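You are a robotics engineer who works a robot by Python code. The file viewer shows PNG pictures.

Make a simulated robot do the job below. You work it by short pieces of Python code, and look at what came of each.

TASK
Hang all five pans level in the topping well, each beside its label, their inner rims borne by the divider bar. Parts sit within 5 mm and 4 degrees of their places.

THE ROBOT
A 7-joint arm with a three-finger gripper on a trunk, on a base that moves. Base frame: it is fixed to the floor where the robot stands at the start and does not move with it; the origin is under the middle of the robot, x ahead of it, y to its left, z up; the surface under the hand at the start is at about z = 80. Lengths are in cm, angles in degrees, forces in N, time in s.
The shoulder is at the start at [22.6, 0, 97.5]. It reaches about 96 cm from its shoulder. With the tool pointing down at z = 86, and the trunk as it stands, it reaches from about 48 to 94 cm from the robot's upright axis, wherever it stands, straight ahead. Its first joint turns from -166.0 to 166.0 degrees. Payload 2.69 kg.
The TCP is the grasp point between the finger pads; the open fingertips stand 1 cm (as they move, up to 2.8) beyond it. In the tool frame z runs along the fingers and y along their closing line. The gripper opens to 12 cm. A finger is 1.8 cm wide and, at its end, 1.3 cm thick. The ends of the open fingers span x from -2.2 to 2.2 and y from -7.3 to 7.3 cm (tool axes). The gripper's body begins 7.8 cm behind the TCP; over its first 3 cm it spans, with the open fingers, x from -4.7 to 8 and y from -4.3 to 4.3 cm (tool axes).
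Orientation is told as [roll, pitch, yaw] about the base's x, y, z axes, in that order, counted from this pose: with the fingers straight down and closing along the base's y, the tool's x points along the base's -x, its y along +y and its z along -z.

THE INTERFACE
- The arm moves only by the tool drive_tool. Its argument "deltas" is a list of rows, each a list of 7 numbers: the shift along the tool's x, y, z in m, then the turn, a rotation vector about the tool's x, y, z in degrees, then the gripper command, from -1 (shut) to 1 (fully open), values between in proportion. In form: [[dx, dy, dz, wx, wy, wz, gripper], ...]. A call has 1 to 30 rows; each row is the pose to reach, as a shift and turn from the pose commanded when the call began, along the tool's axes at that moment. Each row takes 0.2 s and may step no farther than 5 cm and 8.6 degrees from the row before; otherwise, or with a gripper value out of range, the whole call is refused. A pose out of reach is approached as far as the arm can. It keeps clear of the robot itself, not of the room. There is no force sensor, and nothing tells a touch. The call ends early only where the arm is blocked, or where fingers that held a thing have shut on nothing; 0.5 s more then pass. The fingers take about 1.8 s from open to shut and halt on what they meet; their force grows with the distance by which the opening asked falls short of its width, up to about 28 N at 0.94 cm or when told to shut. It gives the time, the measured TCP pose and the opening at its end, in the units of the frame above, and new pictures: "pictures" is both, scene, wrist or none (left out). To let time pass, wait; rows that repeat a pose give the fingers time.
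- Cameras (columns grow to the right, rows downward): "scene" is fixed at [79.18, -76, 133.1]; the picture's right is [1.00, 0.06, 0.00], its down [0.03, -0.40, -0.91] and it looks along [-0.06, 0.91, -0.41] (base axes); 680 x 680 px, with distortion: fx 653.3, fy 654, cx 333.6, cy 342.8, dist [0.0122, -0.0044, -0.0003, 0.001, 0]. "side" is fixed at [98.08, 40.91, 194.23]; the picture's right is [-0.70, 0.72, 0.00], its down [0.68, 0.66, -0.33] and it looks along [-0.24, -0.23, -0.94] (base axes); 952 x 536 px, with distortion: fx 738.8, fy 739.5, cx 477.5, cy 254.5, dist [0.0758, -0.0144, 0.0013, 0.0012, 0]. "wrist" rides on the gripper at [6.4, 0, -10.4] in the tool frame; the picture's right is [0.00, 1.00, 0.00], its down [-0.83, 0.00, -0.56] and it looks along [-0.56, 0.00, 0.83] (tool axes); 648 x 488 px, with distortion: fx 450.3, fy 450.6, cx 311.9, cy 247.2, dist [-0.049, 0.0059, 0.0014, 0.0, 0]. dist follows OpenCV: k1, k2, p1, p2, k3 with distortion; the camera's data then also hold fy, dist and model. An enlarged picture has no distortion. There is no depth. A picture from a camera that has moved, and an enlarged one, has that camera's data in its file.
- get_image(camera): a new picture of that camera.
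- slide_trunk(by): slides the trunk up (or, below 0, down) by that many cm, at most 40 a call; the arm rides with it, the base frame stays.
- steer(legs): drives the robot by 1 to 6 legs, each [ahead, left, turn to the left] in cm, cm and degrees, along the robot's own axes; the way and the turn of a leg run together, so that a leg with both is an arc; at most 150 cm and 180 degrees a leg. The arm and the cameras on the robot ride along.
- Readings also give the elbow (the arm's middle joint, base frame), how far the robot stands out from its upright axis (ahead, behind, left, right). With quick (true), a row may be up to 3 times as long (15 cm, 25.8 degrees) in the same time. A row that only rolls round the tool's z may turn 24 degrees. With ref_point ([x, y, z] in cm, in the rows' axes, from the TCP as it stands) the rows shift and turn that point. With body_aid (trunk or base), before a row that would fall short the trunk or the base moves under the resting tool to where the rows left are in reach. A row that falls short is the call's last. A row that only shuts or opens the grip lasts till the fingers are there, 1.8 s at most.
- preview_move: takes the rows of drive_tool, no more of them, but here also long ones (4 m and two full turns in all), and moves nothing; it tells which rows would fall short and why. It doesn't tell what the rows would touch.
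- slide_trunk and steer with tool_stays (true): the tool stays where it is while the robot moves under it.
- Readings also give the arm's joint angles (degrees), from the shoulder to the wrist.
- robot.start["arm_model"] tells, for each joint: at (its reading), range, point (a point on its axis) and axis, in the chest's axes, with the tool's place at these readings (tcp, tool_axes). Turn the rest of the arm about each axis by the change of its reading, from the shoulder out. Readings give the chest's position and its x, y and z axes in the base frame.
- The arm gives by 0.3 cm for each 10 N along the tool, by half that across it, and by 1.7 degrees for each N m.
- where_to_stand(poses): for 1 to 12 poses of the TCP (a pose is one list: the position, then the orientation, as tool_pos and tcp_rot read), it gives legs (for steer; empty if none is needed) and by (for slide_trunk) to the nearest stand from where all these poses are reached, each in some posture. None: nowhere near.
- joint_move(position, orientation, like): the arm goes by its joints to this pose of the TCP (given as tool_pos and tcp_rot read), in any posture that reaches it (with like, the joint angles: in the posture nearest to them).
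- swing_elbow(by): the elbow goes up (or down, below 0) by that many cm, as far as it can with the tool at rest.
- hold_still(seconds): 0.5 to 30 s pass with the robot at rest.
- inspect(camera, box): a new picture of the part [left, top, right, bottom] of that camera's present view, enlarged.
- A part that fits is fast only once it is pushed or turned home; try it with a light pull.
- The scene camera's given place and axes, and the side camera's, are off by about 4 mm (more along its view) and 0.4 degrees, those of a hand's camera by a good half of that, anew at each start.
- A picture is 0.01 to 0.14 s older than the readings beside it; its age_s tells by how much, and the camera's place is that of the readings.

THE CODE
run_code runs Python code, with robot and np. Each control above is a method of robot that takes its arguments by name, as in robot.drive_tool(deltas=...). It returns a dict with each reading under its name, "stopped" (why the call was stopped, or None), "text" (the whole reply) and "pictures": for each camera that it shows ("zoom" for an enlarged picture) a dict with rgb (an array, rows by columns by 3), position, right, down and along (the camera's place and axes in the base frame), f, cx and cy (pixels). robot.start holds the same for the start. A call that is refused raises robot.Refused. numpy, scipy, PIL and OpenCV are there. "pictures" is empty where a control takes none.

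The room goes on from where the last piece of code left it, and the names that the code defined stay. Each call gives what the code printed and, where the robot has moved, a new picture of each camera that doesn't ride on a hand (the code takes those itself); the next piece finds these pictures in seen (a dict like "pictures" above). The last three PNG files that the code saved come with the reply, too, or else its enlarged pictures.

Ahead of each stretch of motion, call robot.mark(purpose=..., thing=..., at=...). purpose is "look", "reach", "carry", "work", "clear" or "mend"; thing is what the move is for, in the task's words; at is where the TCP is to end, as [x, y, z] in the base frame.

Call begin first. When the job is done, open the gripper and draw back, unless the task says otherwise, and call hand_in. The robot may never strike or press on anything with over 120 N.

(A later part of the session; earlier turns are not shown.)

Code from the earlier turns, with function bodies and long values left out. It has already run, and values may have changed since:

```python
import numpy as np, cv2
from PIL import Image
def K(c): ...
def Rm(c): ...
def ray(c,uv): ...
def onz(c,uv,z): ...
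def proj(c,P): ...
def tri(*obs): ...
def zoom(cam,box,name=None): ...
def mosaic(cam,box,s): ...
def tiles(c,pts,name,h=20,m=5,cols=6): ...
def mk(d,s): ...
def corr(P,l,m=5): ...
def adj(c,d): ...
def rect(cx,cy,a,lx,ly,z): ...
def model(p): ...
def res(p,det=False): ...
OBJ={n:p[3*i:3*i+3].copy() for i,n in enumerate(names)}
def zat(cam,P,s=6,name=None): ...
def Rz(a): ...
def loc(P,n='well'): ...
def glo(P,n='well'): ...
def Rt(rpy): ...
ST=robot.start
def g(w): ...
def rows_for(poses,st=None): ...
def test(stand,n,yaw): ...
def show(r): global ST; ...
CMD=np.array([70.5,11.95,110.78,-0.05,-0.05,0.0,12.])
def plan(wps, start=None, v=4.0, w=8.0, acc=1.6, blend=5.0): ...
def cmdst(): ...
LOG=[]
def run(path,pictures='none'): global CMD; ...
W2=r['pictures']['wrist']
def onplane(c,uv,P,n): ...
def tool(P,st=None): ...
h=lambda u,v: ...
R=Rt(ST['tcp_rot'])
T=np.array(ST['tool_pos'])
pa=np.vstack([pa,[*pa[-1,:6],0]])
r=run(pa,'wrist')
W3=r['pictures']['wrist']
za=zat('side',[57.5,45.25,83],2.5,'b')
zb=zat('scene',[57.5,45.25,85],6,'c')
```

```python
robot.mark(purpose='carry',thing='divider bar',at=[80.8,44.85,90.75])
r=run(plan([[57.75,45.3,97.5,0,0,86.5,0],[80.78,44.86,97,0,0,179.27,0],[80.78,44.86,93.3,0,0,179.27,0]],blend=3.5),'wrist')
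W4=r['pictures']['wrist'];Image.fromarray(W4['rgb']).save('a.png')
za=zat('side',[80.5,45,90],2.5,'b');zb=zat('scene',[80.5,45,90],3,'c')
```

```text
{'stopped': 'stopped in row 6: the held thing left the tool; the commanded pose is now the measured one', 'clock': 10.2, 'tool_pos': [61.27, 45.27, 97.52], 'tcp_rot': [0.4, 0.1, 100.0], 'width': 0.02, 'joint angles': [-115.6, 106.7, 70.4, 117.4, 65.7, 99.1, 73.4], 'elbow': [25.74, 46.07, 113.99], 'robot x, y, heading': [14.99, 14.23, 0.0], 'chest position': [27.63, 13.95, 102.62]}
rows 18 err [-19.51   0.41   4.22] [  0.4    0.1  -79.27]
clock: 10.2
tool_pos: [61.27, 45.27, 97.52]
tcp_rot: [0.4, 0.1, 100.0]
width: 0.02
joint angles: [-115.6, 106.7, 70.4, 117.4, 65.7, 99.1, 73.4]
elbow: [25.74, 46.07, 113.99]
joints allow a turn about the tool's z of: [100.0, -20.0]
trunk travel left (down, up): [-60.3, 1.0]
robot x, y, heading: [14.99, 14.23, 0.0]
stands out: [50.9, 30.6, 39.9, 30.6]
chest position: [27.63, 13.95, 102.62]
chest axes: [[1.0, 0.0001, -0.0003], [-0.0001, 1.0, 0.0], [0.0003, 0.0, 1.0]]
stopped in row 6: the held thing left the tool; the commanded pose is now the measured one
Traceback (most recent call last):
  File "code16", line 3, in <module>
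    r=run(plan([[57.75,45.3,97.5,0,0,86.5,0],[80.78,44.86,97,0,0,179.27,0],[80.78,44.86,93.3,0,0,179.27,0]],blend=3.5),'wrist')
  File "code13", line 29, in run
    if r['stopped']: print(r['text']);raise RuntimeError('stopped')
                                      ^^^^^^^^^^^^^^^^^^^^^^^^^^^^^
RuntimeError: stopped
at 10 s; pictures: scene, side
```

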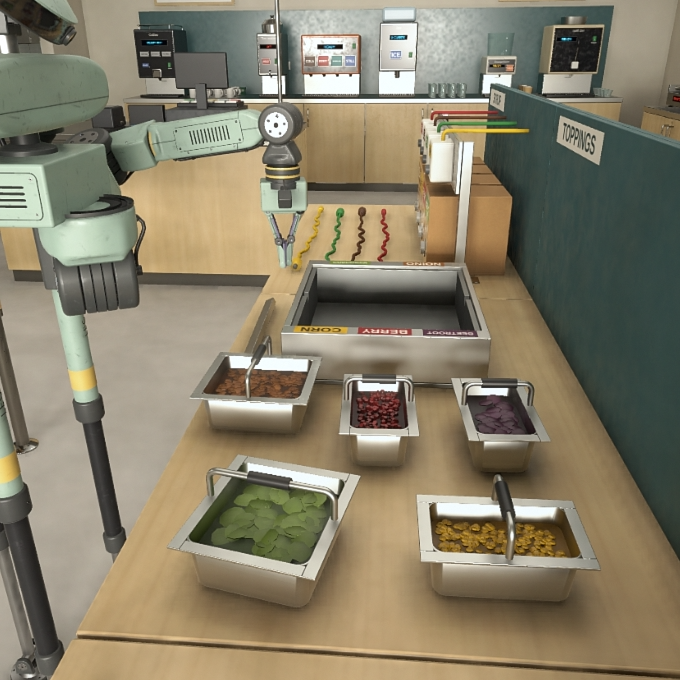

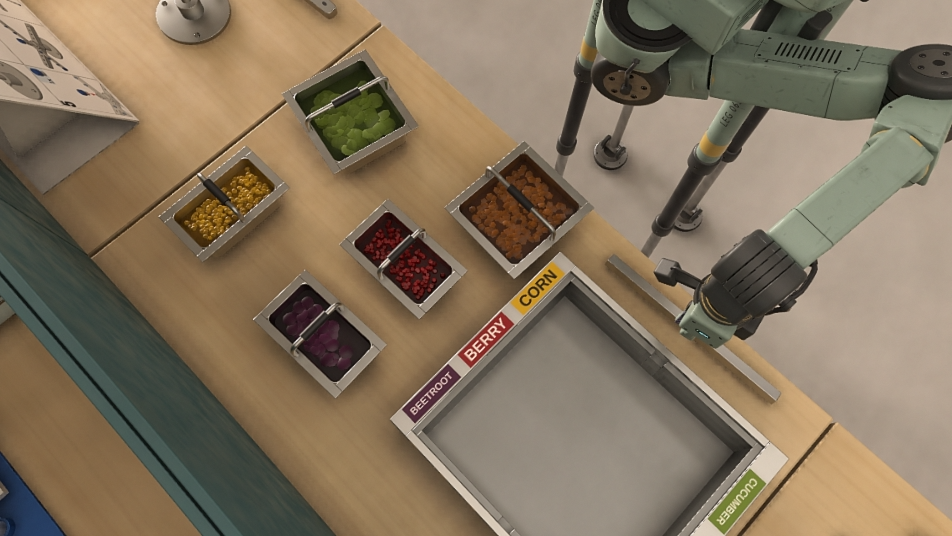

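```python
CMD=np.array([*ST['tool_pos'],*ST['tcp_rot'],0.])
W4=robot.get_image(camera='wrist')['pictures']['wrist'];Image.fromarray(W4['rgb']).resize((1296,976),Image.BICUBIC).save('a.png')
za=zat('side',[54,45,81],2.8,'b');zb=zat('scene',[55,45,83],5,'c')
```

```text
at 10 s; pictures: a.png, b.png, c.png
```

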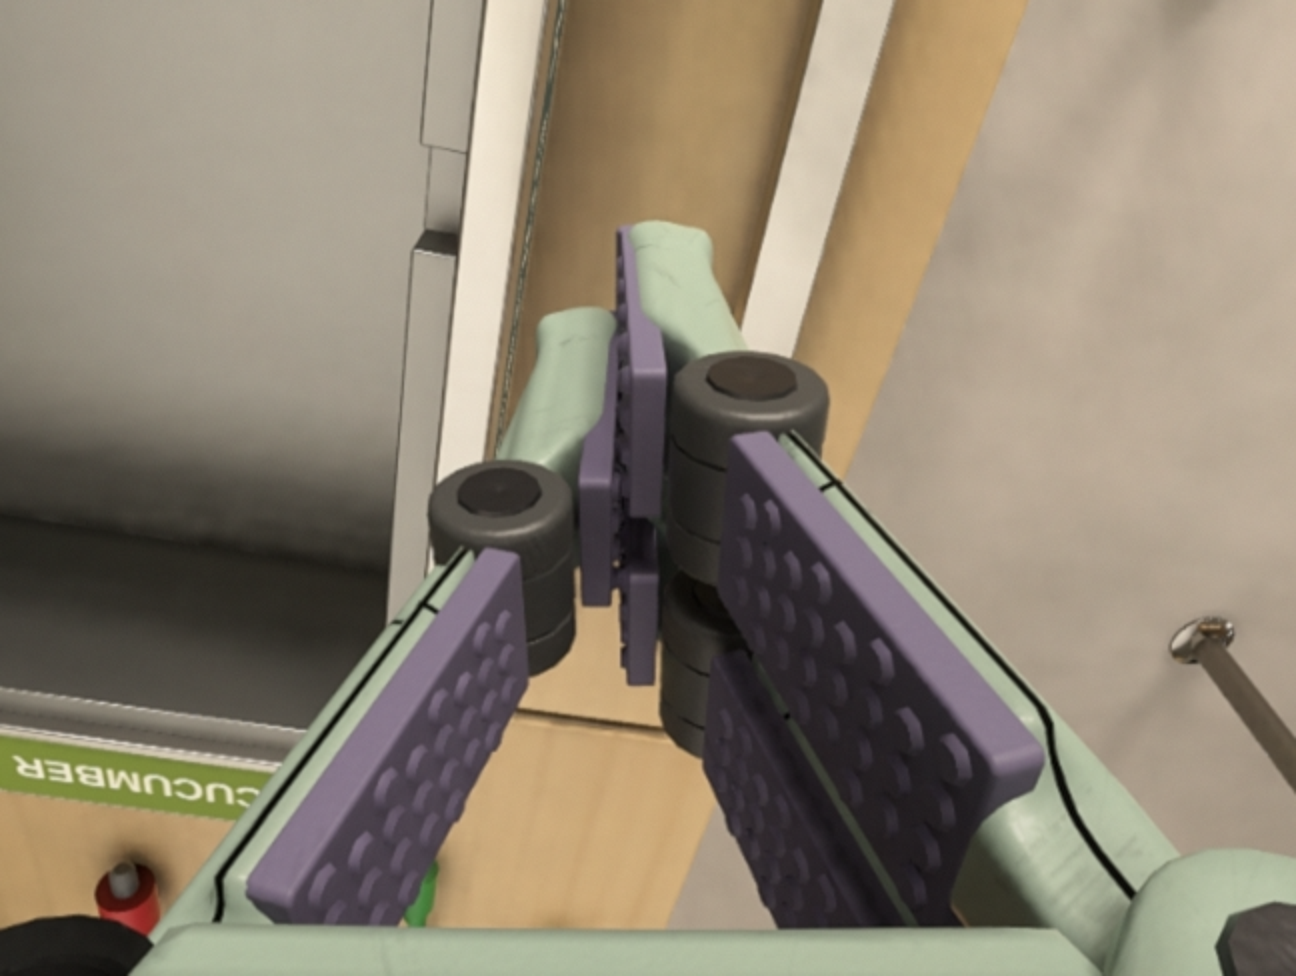

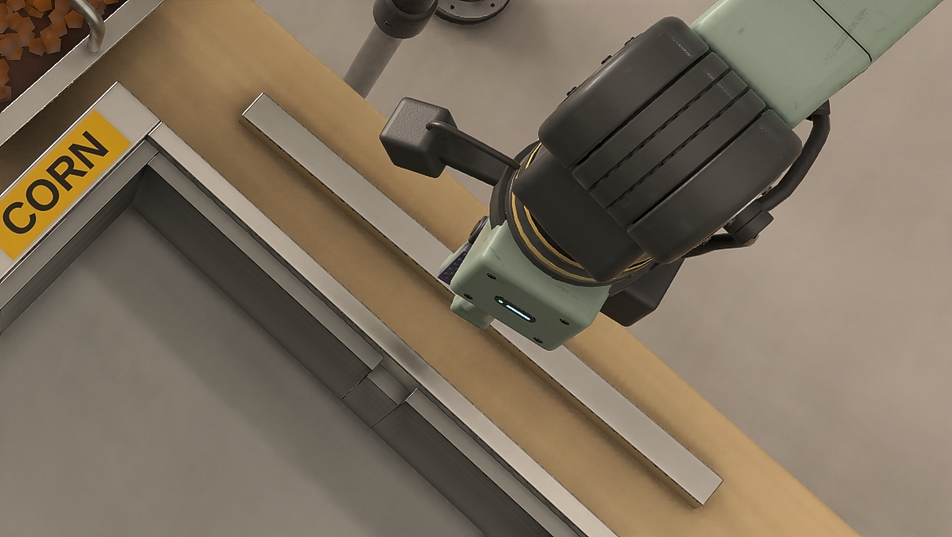

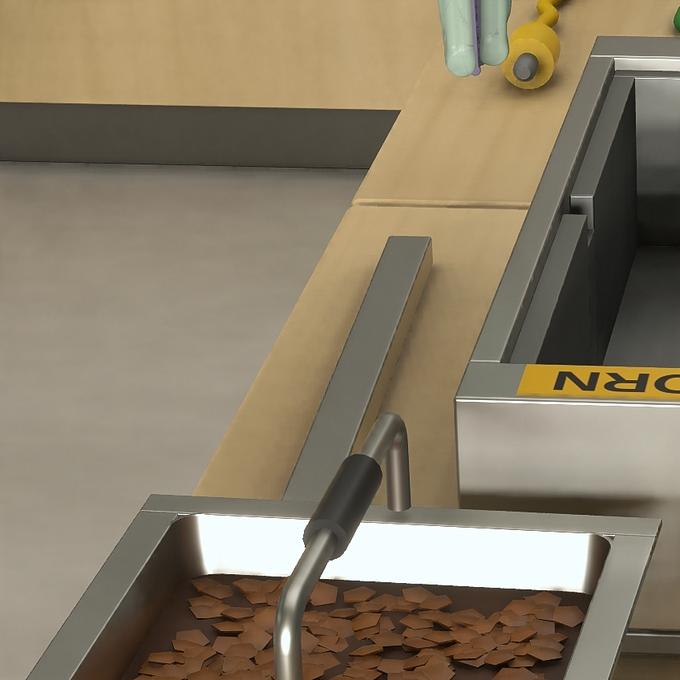

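```python
print(tri((za,(723,481)),(zb,(388,236))),tri((za,(703,505)),(zb,(431,237))))
B=np.array([onz(za,q,81.4) for q in [(723,481),(703,505),(242,115),(263,92)]]);v=(B[0]+B[1]-B[2]-B[3])/2
print(B,B.mean(0),'len',np.linalg.norm(v),'ang',np.degrees(np.arctan2(v[1],v[0])))
ya=zat('side',[57.5,45.25,83],2.5);yb=zat('scene',[57.5,45.25,85],6)
print('after grip',[onz(ya,q,81.4) for q in [(685,460),(665,479),(280,103),(302,84)]],tri((ya,(665,479)),(yb,(469,277))))
T=np.array([57.5,45.25,83.1]);R=Rt([0,0,86.5])
print('tips',onplane(yb,(284,492),T+R[:,0]*2.0,R[:,0]),onplane(yb,(393,483),T+R[:,0]*.7,R[:,0]))
Image.fromarray(np.hstack([cv2.resize(w['rgb'][80:350,230:400],None,fx=3.5,fy=3.5,interpolation=cv2.INTER_CUBIC) for w in (W3,W4)])).save('a.png')
yc=zat('scene',[61.3,45.3,98],10,'b');yd=zat('scene',[54.5,58,81],12,'c')
```

```text
(array([54.24, 61.57, 81.36]), [0.05, 0.05]) (array([56.13, 61.57, 81.39]), [0.03, 0.03])
[[54.32 61.56 81.4 ]
 [56.1  61.57 81.4 ]
 [56.7  29.35 81.4 ]
 [54.8  29.3  81.4 ]] [55.48 45.45 81.4 ] len 32.241500491836256 ang 90.96223657917702
after grip [array([57.6, 61.4, 81.4]), array([59.34, 61.23, 81.4 ]), array([57.55, 29.04, 81.4 ]), array([55.59, 29.21, 81.4 ])] (array([59.46, 61.21, 81.44]), [0.1, 0.1])
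tips [55.59 43.36 80.32] [59.11 44.45 80.27]
at 10 s; pictures: a.png, b.png, c.png
```

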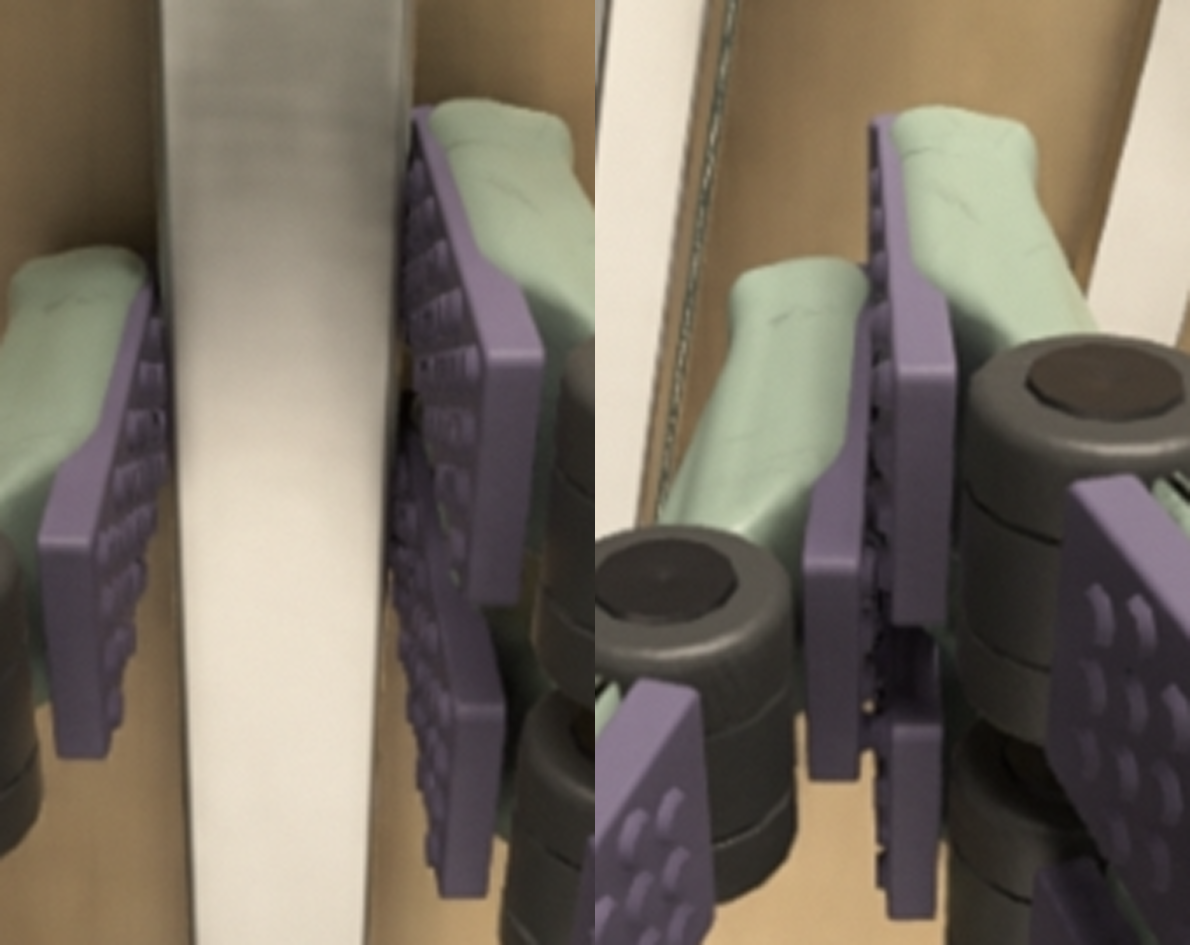

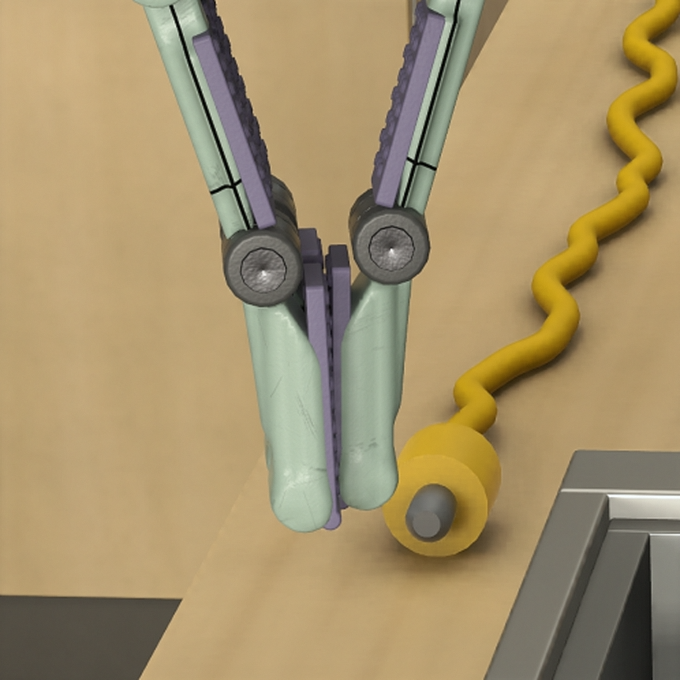

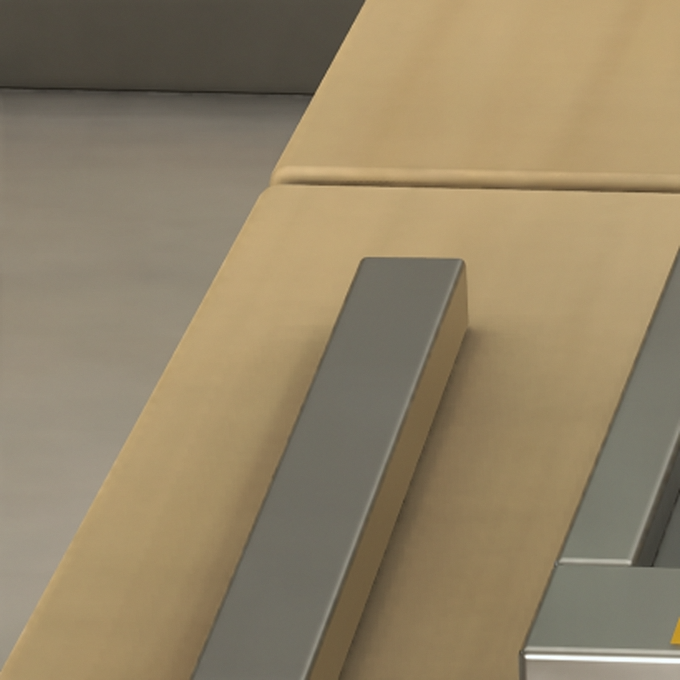

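```python
OBJ['bar']=np.array([55.47,45.45,91.0])
robot.mark(purpose='mend',thing='divider bar',at=[55.65,45.48,83.0])
pa=plan([[55.65,45.48,89,0,0,91,4.2],[55.65,45.48,83.0,0,0,91,4.2]],v=2.5,blend=3)
pa[:,6]=4.2
pa=np.vstack([pa,[*pa[-1,:6],0]])
r=run(pa,'wrist');W5=r['pictures']['wrist']
zb=zat('scene',[55.5,45.25,83],8,'b')
r=run(plan([[55.65,45.48,84.5,0,0,91,0]],v=.7,acc=.4),'wrist');W6=r['pictures']['wrist']
zc=zat('scene',[55.5,45.25,83],8,'c')
Image.fromarray(np.hstack([W5['rgb'],W6['rgb']])).save('a.png')
```

```text
PREVIEW would fall short: row 4, 6, 7, 8, 9 (row 4: the arm would meet the robot's body; short by 1.1 cm and 1.0 degrees; another posture of the arm reaches the last pose; with body_aid the robot looks for a place from which the rows are in reach)
Traceback (most recent call last):
  File "code19", line 7, in <module>
    r=run(pa,'wrist');W5=r['pictures']['wrist']
  File "code13", line 26, in run
    if 'every row is in reach' not in pv: print('PREVIEW',pv);raise RuntimeError(pv)
                                                              ^^^^^^^^^^^^^^^^^^^^^^
RuntimeError: would fall short: row 4, 6, 7, 8, 9 (row 4: the arm would meet the robot's body; short by 1.1 cm and 1.0 degrees; another posture of the arm reaches the last pose; with body_aid the robot looks for a place from which the rows are in reach)
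at 10 s; pictures: scene, side
```

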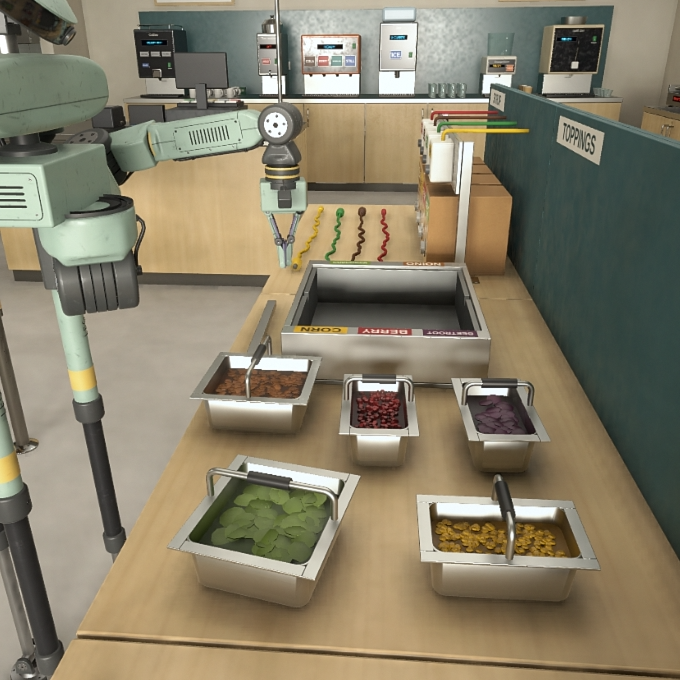

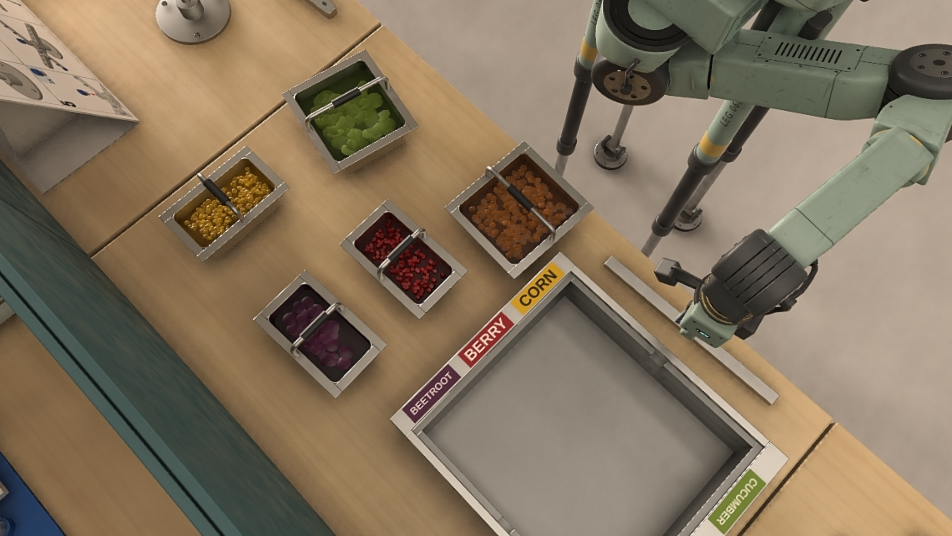

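```python
robot.mark(purpose='mend',thing='divider bar',at=[55.65,45.48,83.0])
r=robot.steer(legs=[[0,-7.9,20]],tool_stays=True);show(r)
W4=robot.get_image(camera='wrist')['pictures']['wrist'];Image.fromarray(W4['rgb']).resize((1296,976),Image.BICUBIC).save('a.png')
```

```text
{'stopped': None, 'clock': 13.7, 'tool_pos': [61.26, 45.23, 97.35], 'tcp_rot': [0.3, 0.0, 100.3], 'width': 0.02, 'joint angles': [-96.4, 108.8, 71.5, 117.6, 64.7, 97.0, 73.9], 'elbow': [25.72, 45.87, 115.39], 'robot x, y, heading': [16.22, 6.13, 19.8], 'chest position': [28.25, 10.63, 102.54]}
at 14 s; pictures: scene, side, a.png
```

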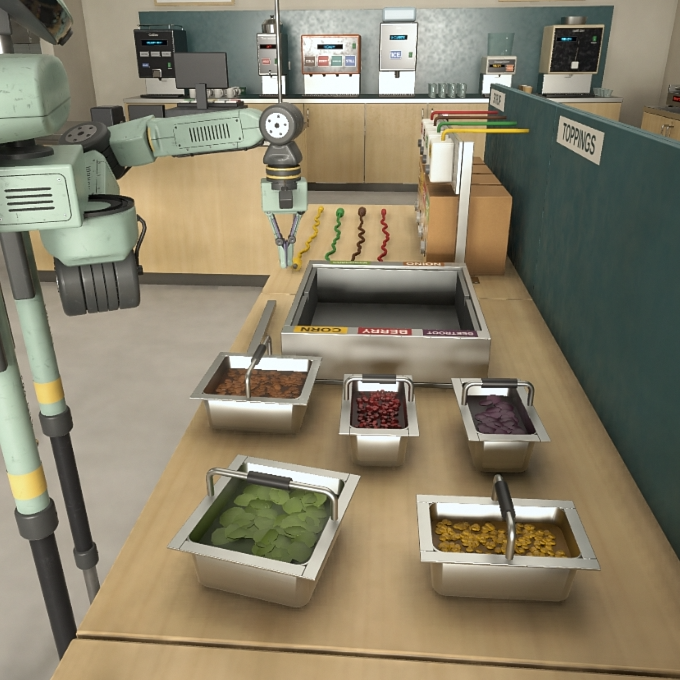

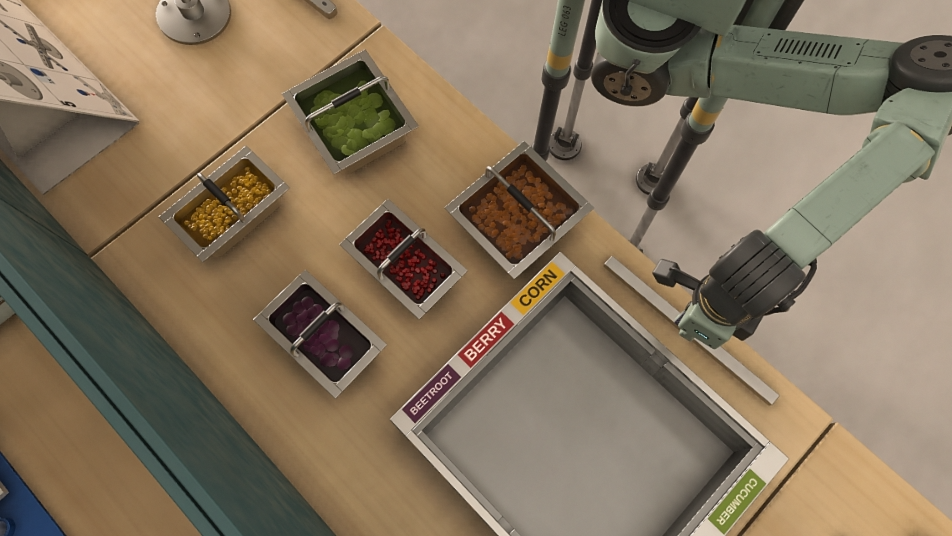

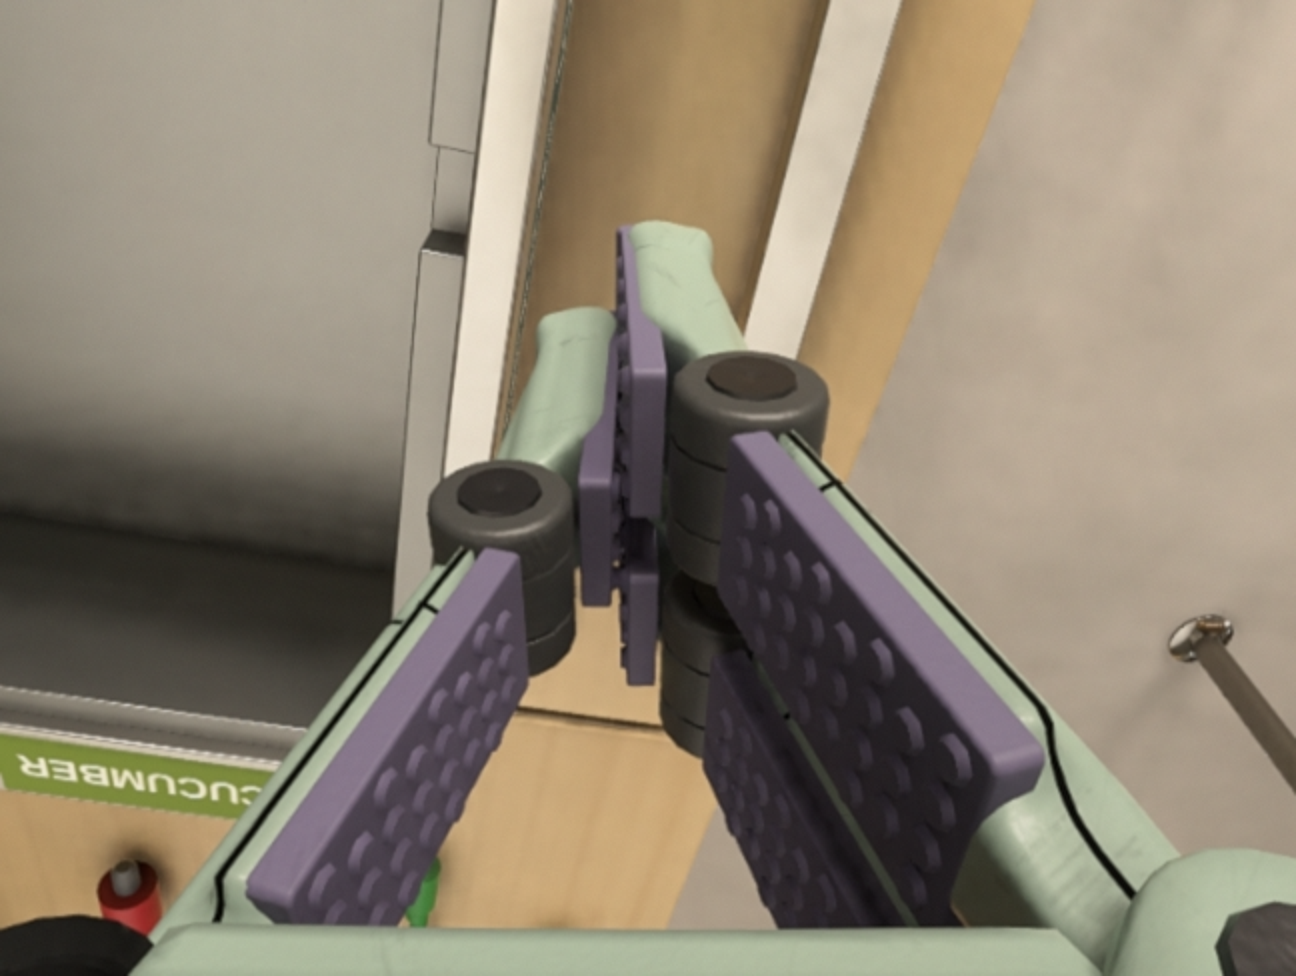

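```python
CMD=np.array([*ST['tool_pos'],*ST['tcp_rot'],0.])
pa=plan([[55.65,45.48,89,0,0,91,4.0],[55.65,45.48,83.0,0,0,91,4.0]],v=2.5,blend=3)
pa[:,6]=4.0
r=run(pa,'wrist');W5=r['pictures']['wrist'];Image.fromarray(W5['rgb']).resize((1296,976),Image.BICUBIC).save('a.png')
zb=zat('scene',[55.5,45.25,83],10,'b')
```

```text
{'stopped': None, 'clock': 15.6, 'tool_pos': [55.76, 45.61, 83.01], 'tcp_rot': [0.2, 0.1, 90.9], 'width': 3.99, 'joint angles': [-105.8, 96.1, 85.9, 130.4, 82.7, 89.3, 84.3], 'elbow': [19.64, 45.04, 106.79], 'robot x, y, heading': [16.2, 6.13, 19.8], 'chest position': [28.2, 10.62, 102.55]}
rows 8 err [0.11 0.13 0.01] [ 0.2  0.1 -0.1]
at 16 s; pictures: scene, side, a.png, b.png
```

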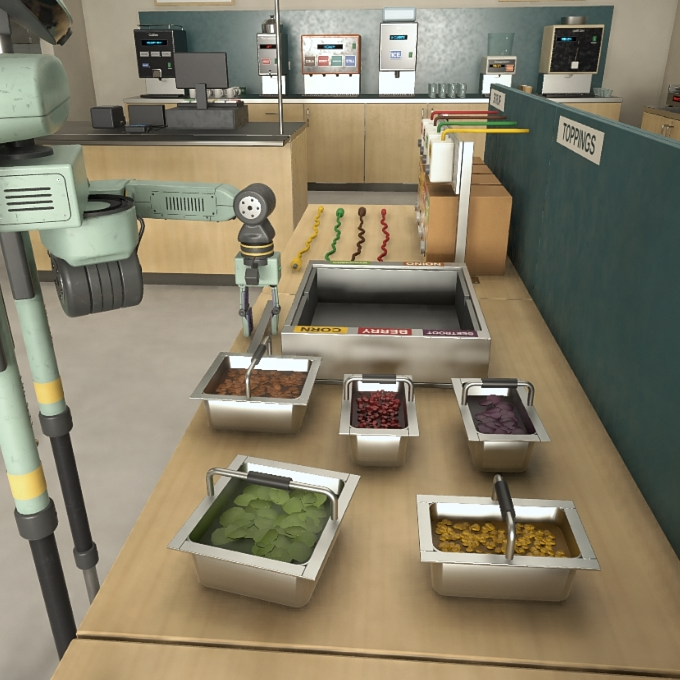

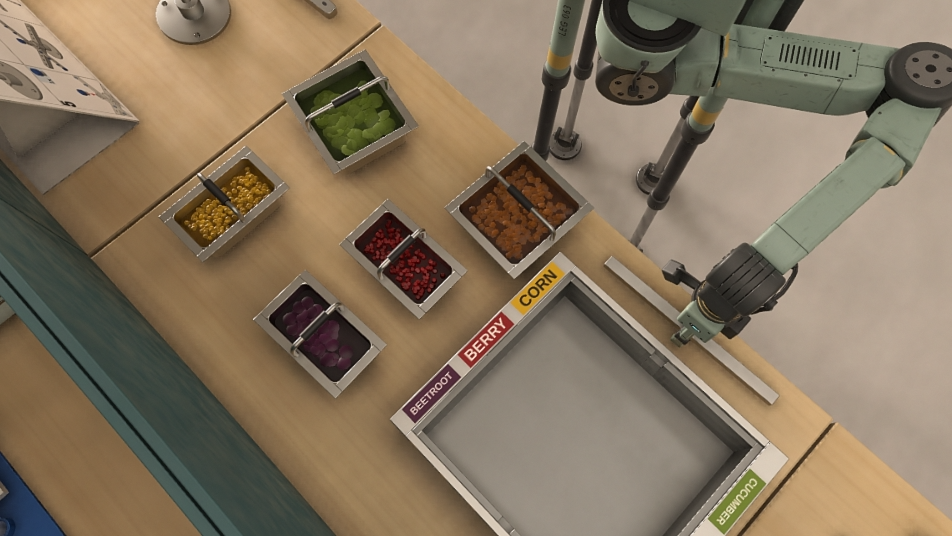

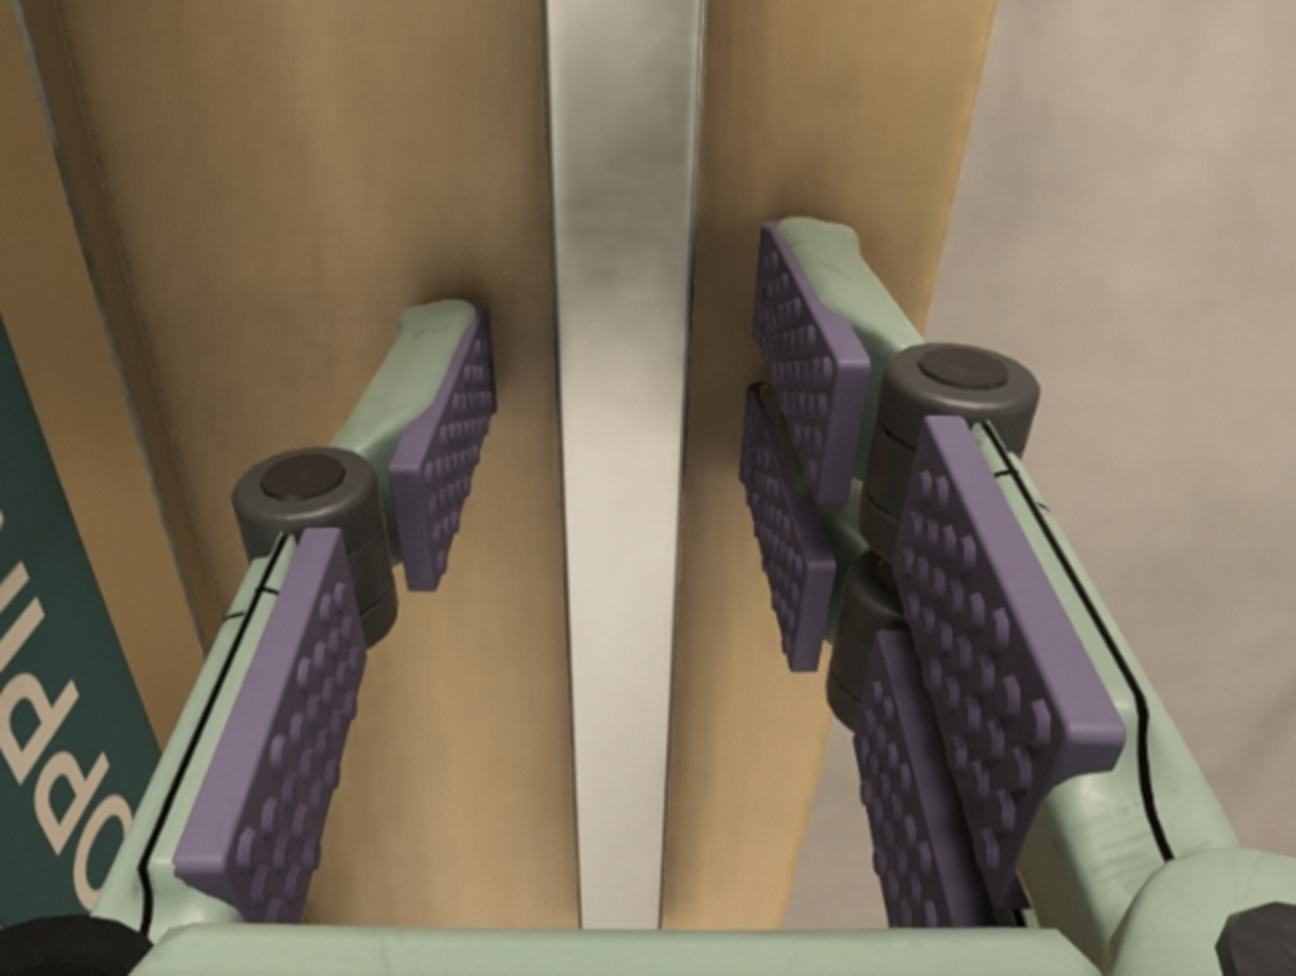

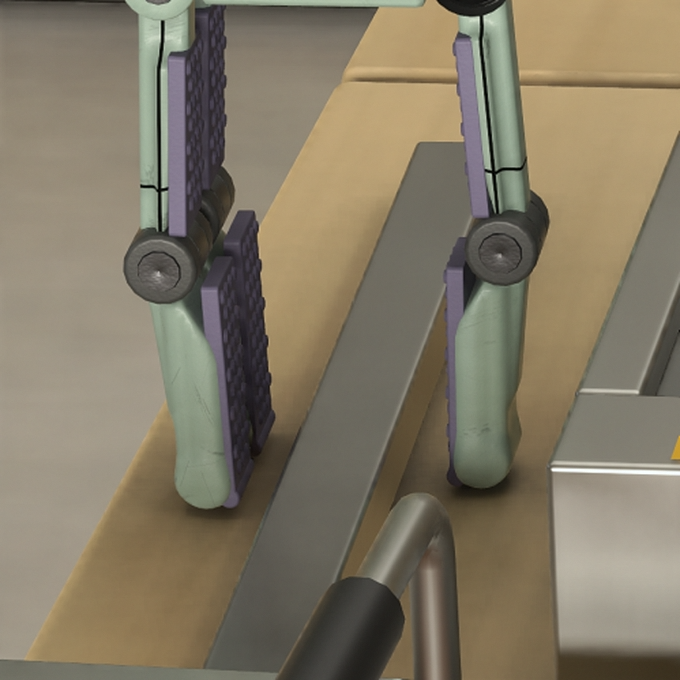

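```python
q=np.array([*CMD[:6],0.])
pa=np.vstack([q,plan([[55.65,45.48,84.5,0,0,91,0]],start=q,v=.6,acc=.3)])
r=run(pa,'wrist');W6=r['pictures']['wrist']
Image.fromarray(W6['rgb']).resize((1296,976),Image.BICUBIC).save('a.png')
zb=zat('scene',[55.5,45.25,83],10,'b');za=zat('side',[54,45,81],2.8,'c')
```

```text
{'stopped': None, 'clock': 17.7, 'tool_pos': [55.74, 45.58, 84.53], 'tcp_rot': [0.1, -0.1, 90.8], 'width': 2.0, 'joint angles': [-105.9, 97.1, 83.8, 130.0, 80.6, 90.3, 84.5], 'elbow': [19.74, 45.1, 107.56], 'robot x, y, heading': [16.21, 6.13, 19.8], 'chest position': [28.21, 10.62, 102.55]}
rows 6 err [0.09 0.1  0.03] [ 0.1 -0.1 -0.2]
at 18 s; pictures: scene, side, a.png, b.png, c.png
```

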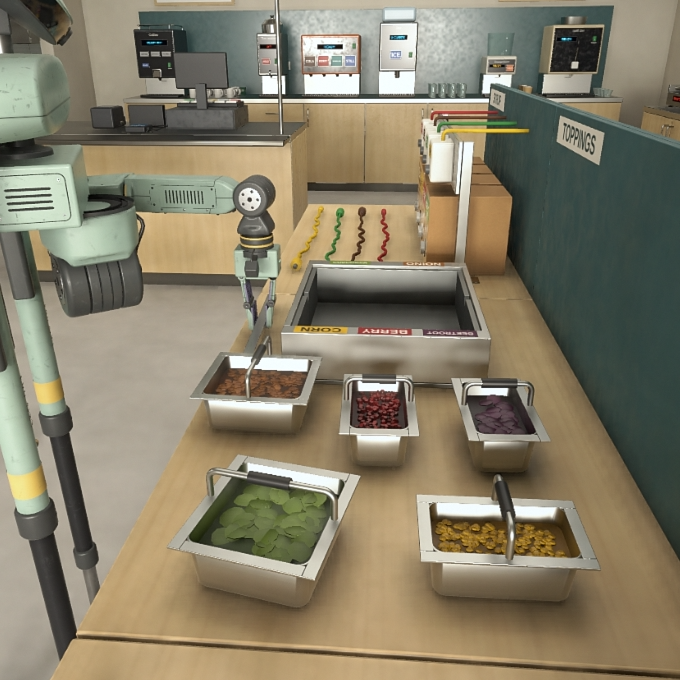

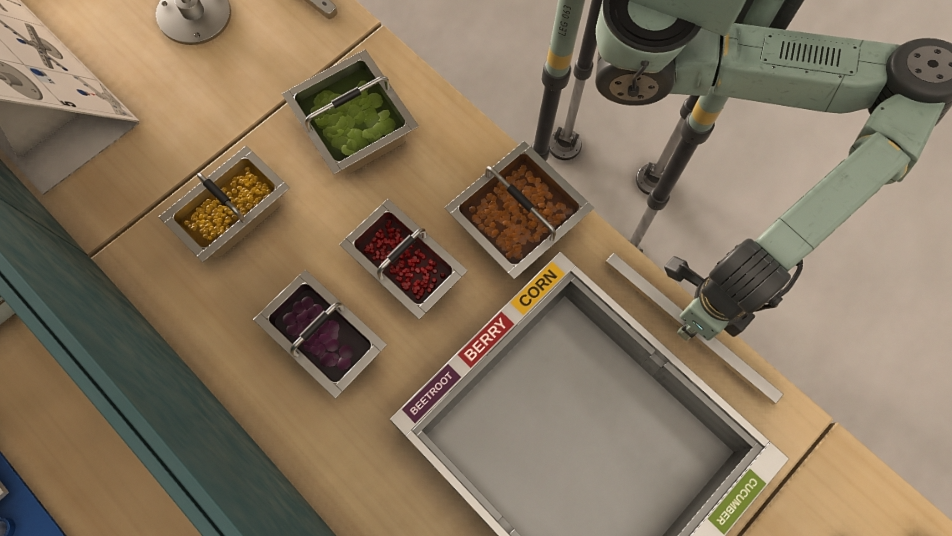

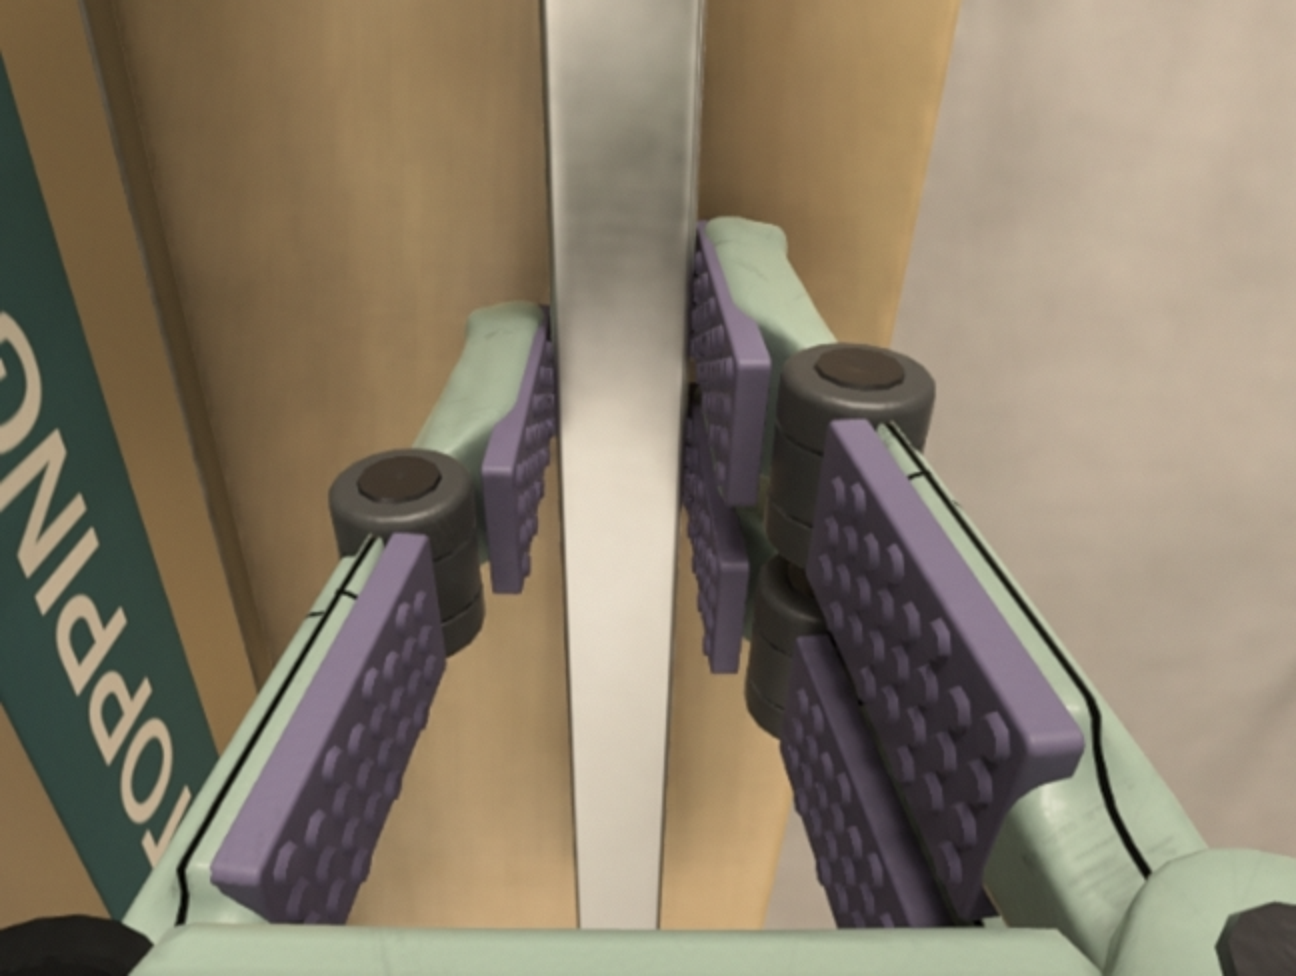

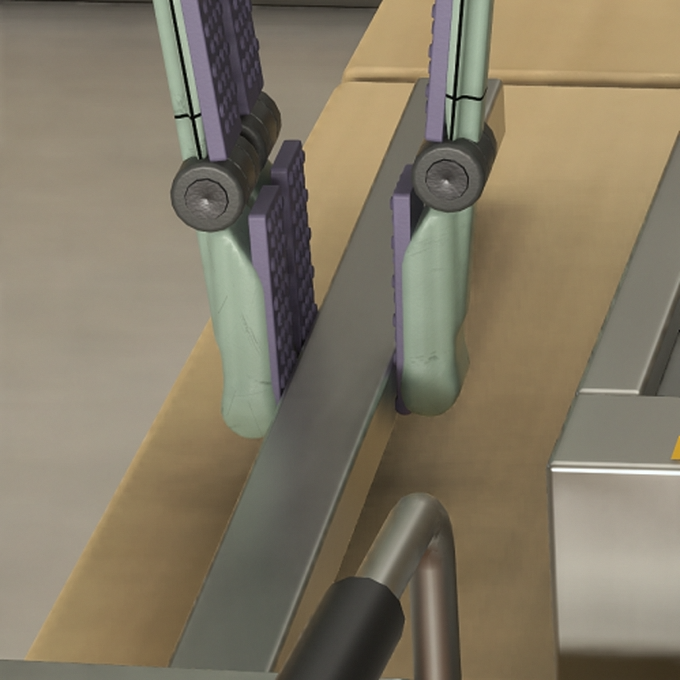

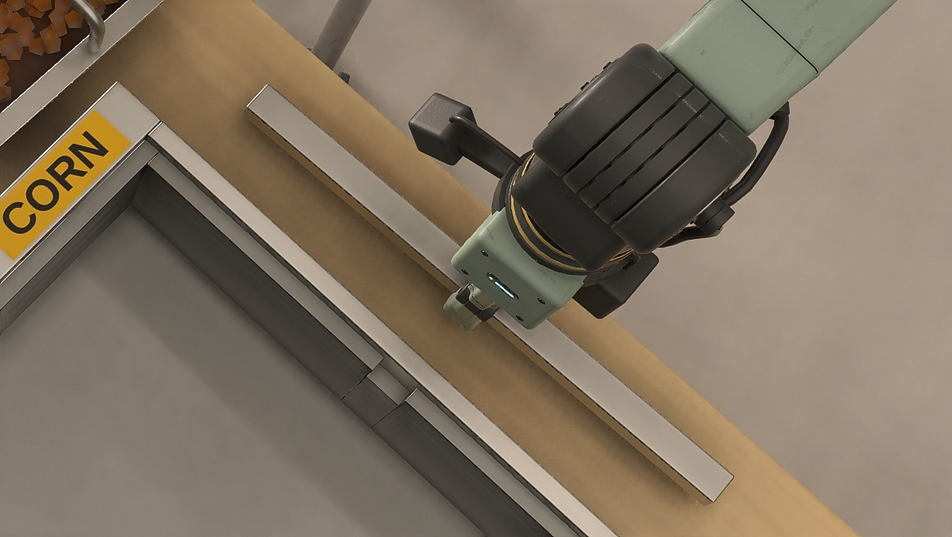

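```python
print(tri((za,(734,477)),(zb,(417,79))),tri((za,(713,502)),(zb,(503,81))))
robot.mark(purpose='carry',thing='divider bar',at=[80.7,44.85,90.65])
r=run(plan([[55.65,45.48,96,0,0,91,0],[80.7,44.85,95.5,0,0,179.3,0],[80.7,44.85,93.1,0,0,179.3,0]],blend=2.5,v=2.2,w=6.0,acc=.7),'wrist')
W7=r['pictures']['wrist'];Image.fromarray(np.hstack([W6['rgb'],W7['rgb']])).save('a.png')
za=zat('side',[80.5,45,90],2.5,'b');zb=zat('scene',[80.5,45,90],3,'c')
```

```text
(array([54.3 , 61.59, 82.88]), [0.01, 0.01]) (array([56.2 , 61.58, 82.89]), [0.04, 0.04])
{'stopped': None, 'clock': 22.8, 'tool_pos': [80.83, 44.79, 93.05], 'tcp_rot': [0.0, -0.1, 179.2], 'width': 2.0, 'joint angles': [-63.9, 108.9, 87.1, 92.6, 71.1, 91.9, -8.7], 'elbow': [44.8, 47.55, 114.3], 'robot x, y, heading': [16.2, 6.13, 19.8], 'chest position': [28.22, 10.63, 102.5]}
rows 24 err [ 0.13 -0.06 -0.05] [ 0.  -0.1 -0.1]
at 23 s; pictures: scene, side, a.png, b.png, c.png
```

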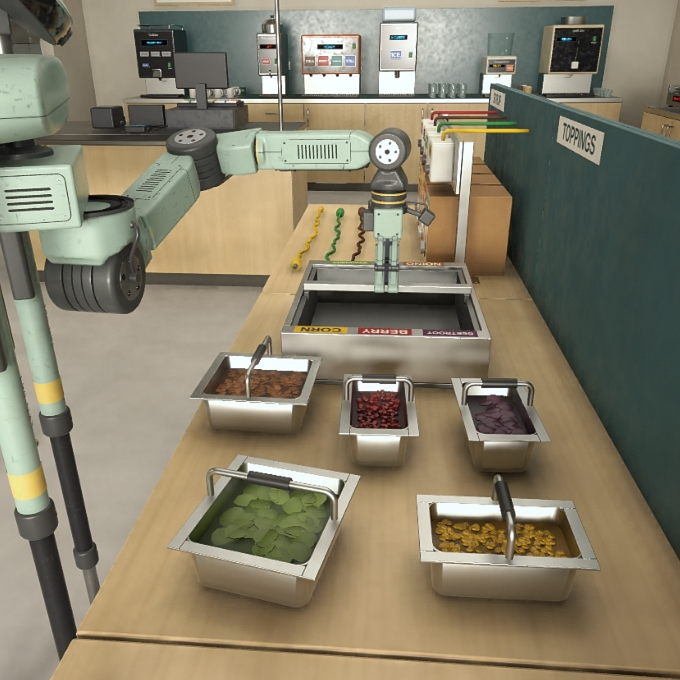

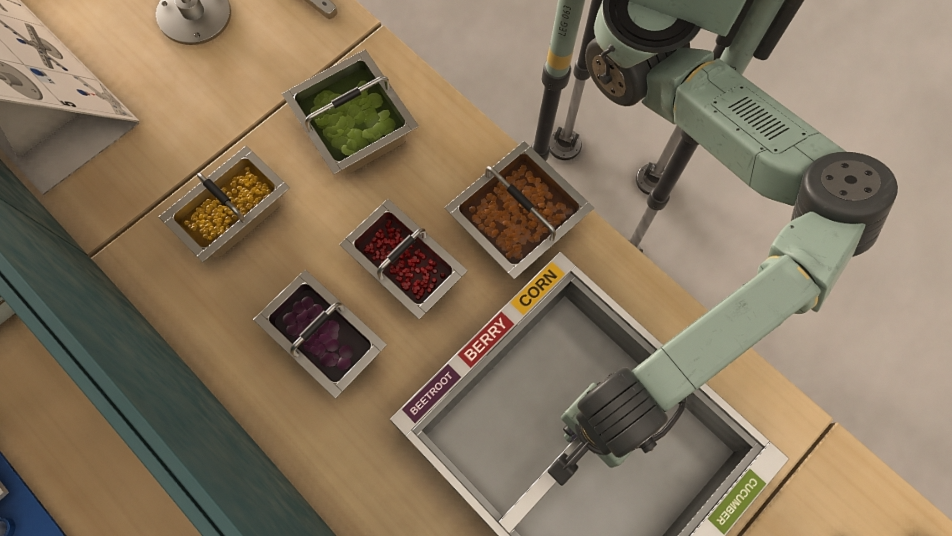

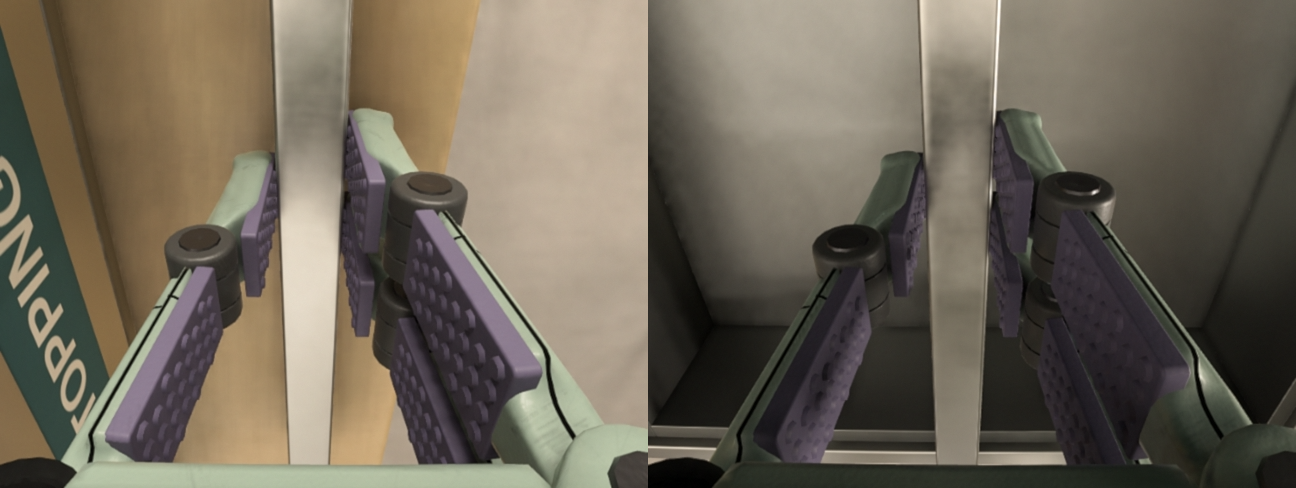

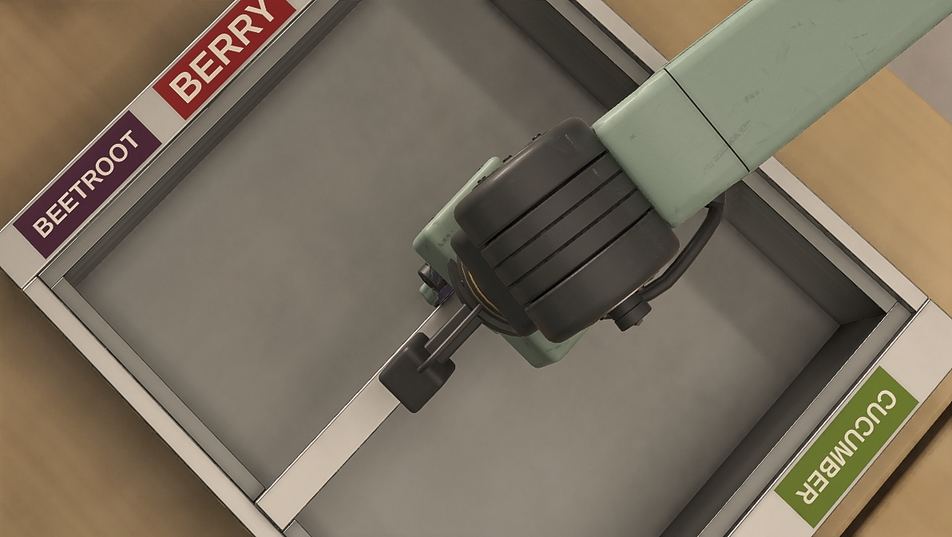

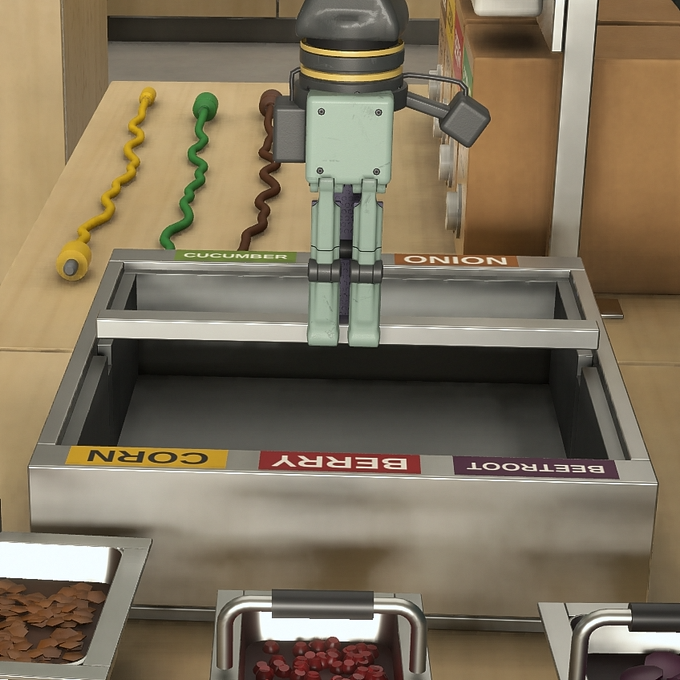

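```python
za=zat('side',[90,45,91],4.5,'a');zb=zat('scene',[96,45,90],12);zc=zat('scene',[65,45,90],12)
Image.fromarray(np.hstack([zc['rgb'],zb['rgb']])).save('b.png')
zw=zoom('wrist',[230,330,400,470]);Image.fromarray((255*(zw['rgb']/255.)**.55).astype(np.uint8)).save('c.png')
```

```text
at 23 s; pictures: a.png, b.png, c.png
```

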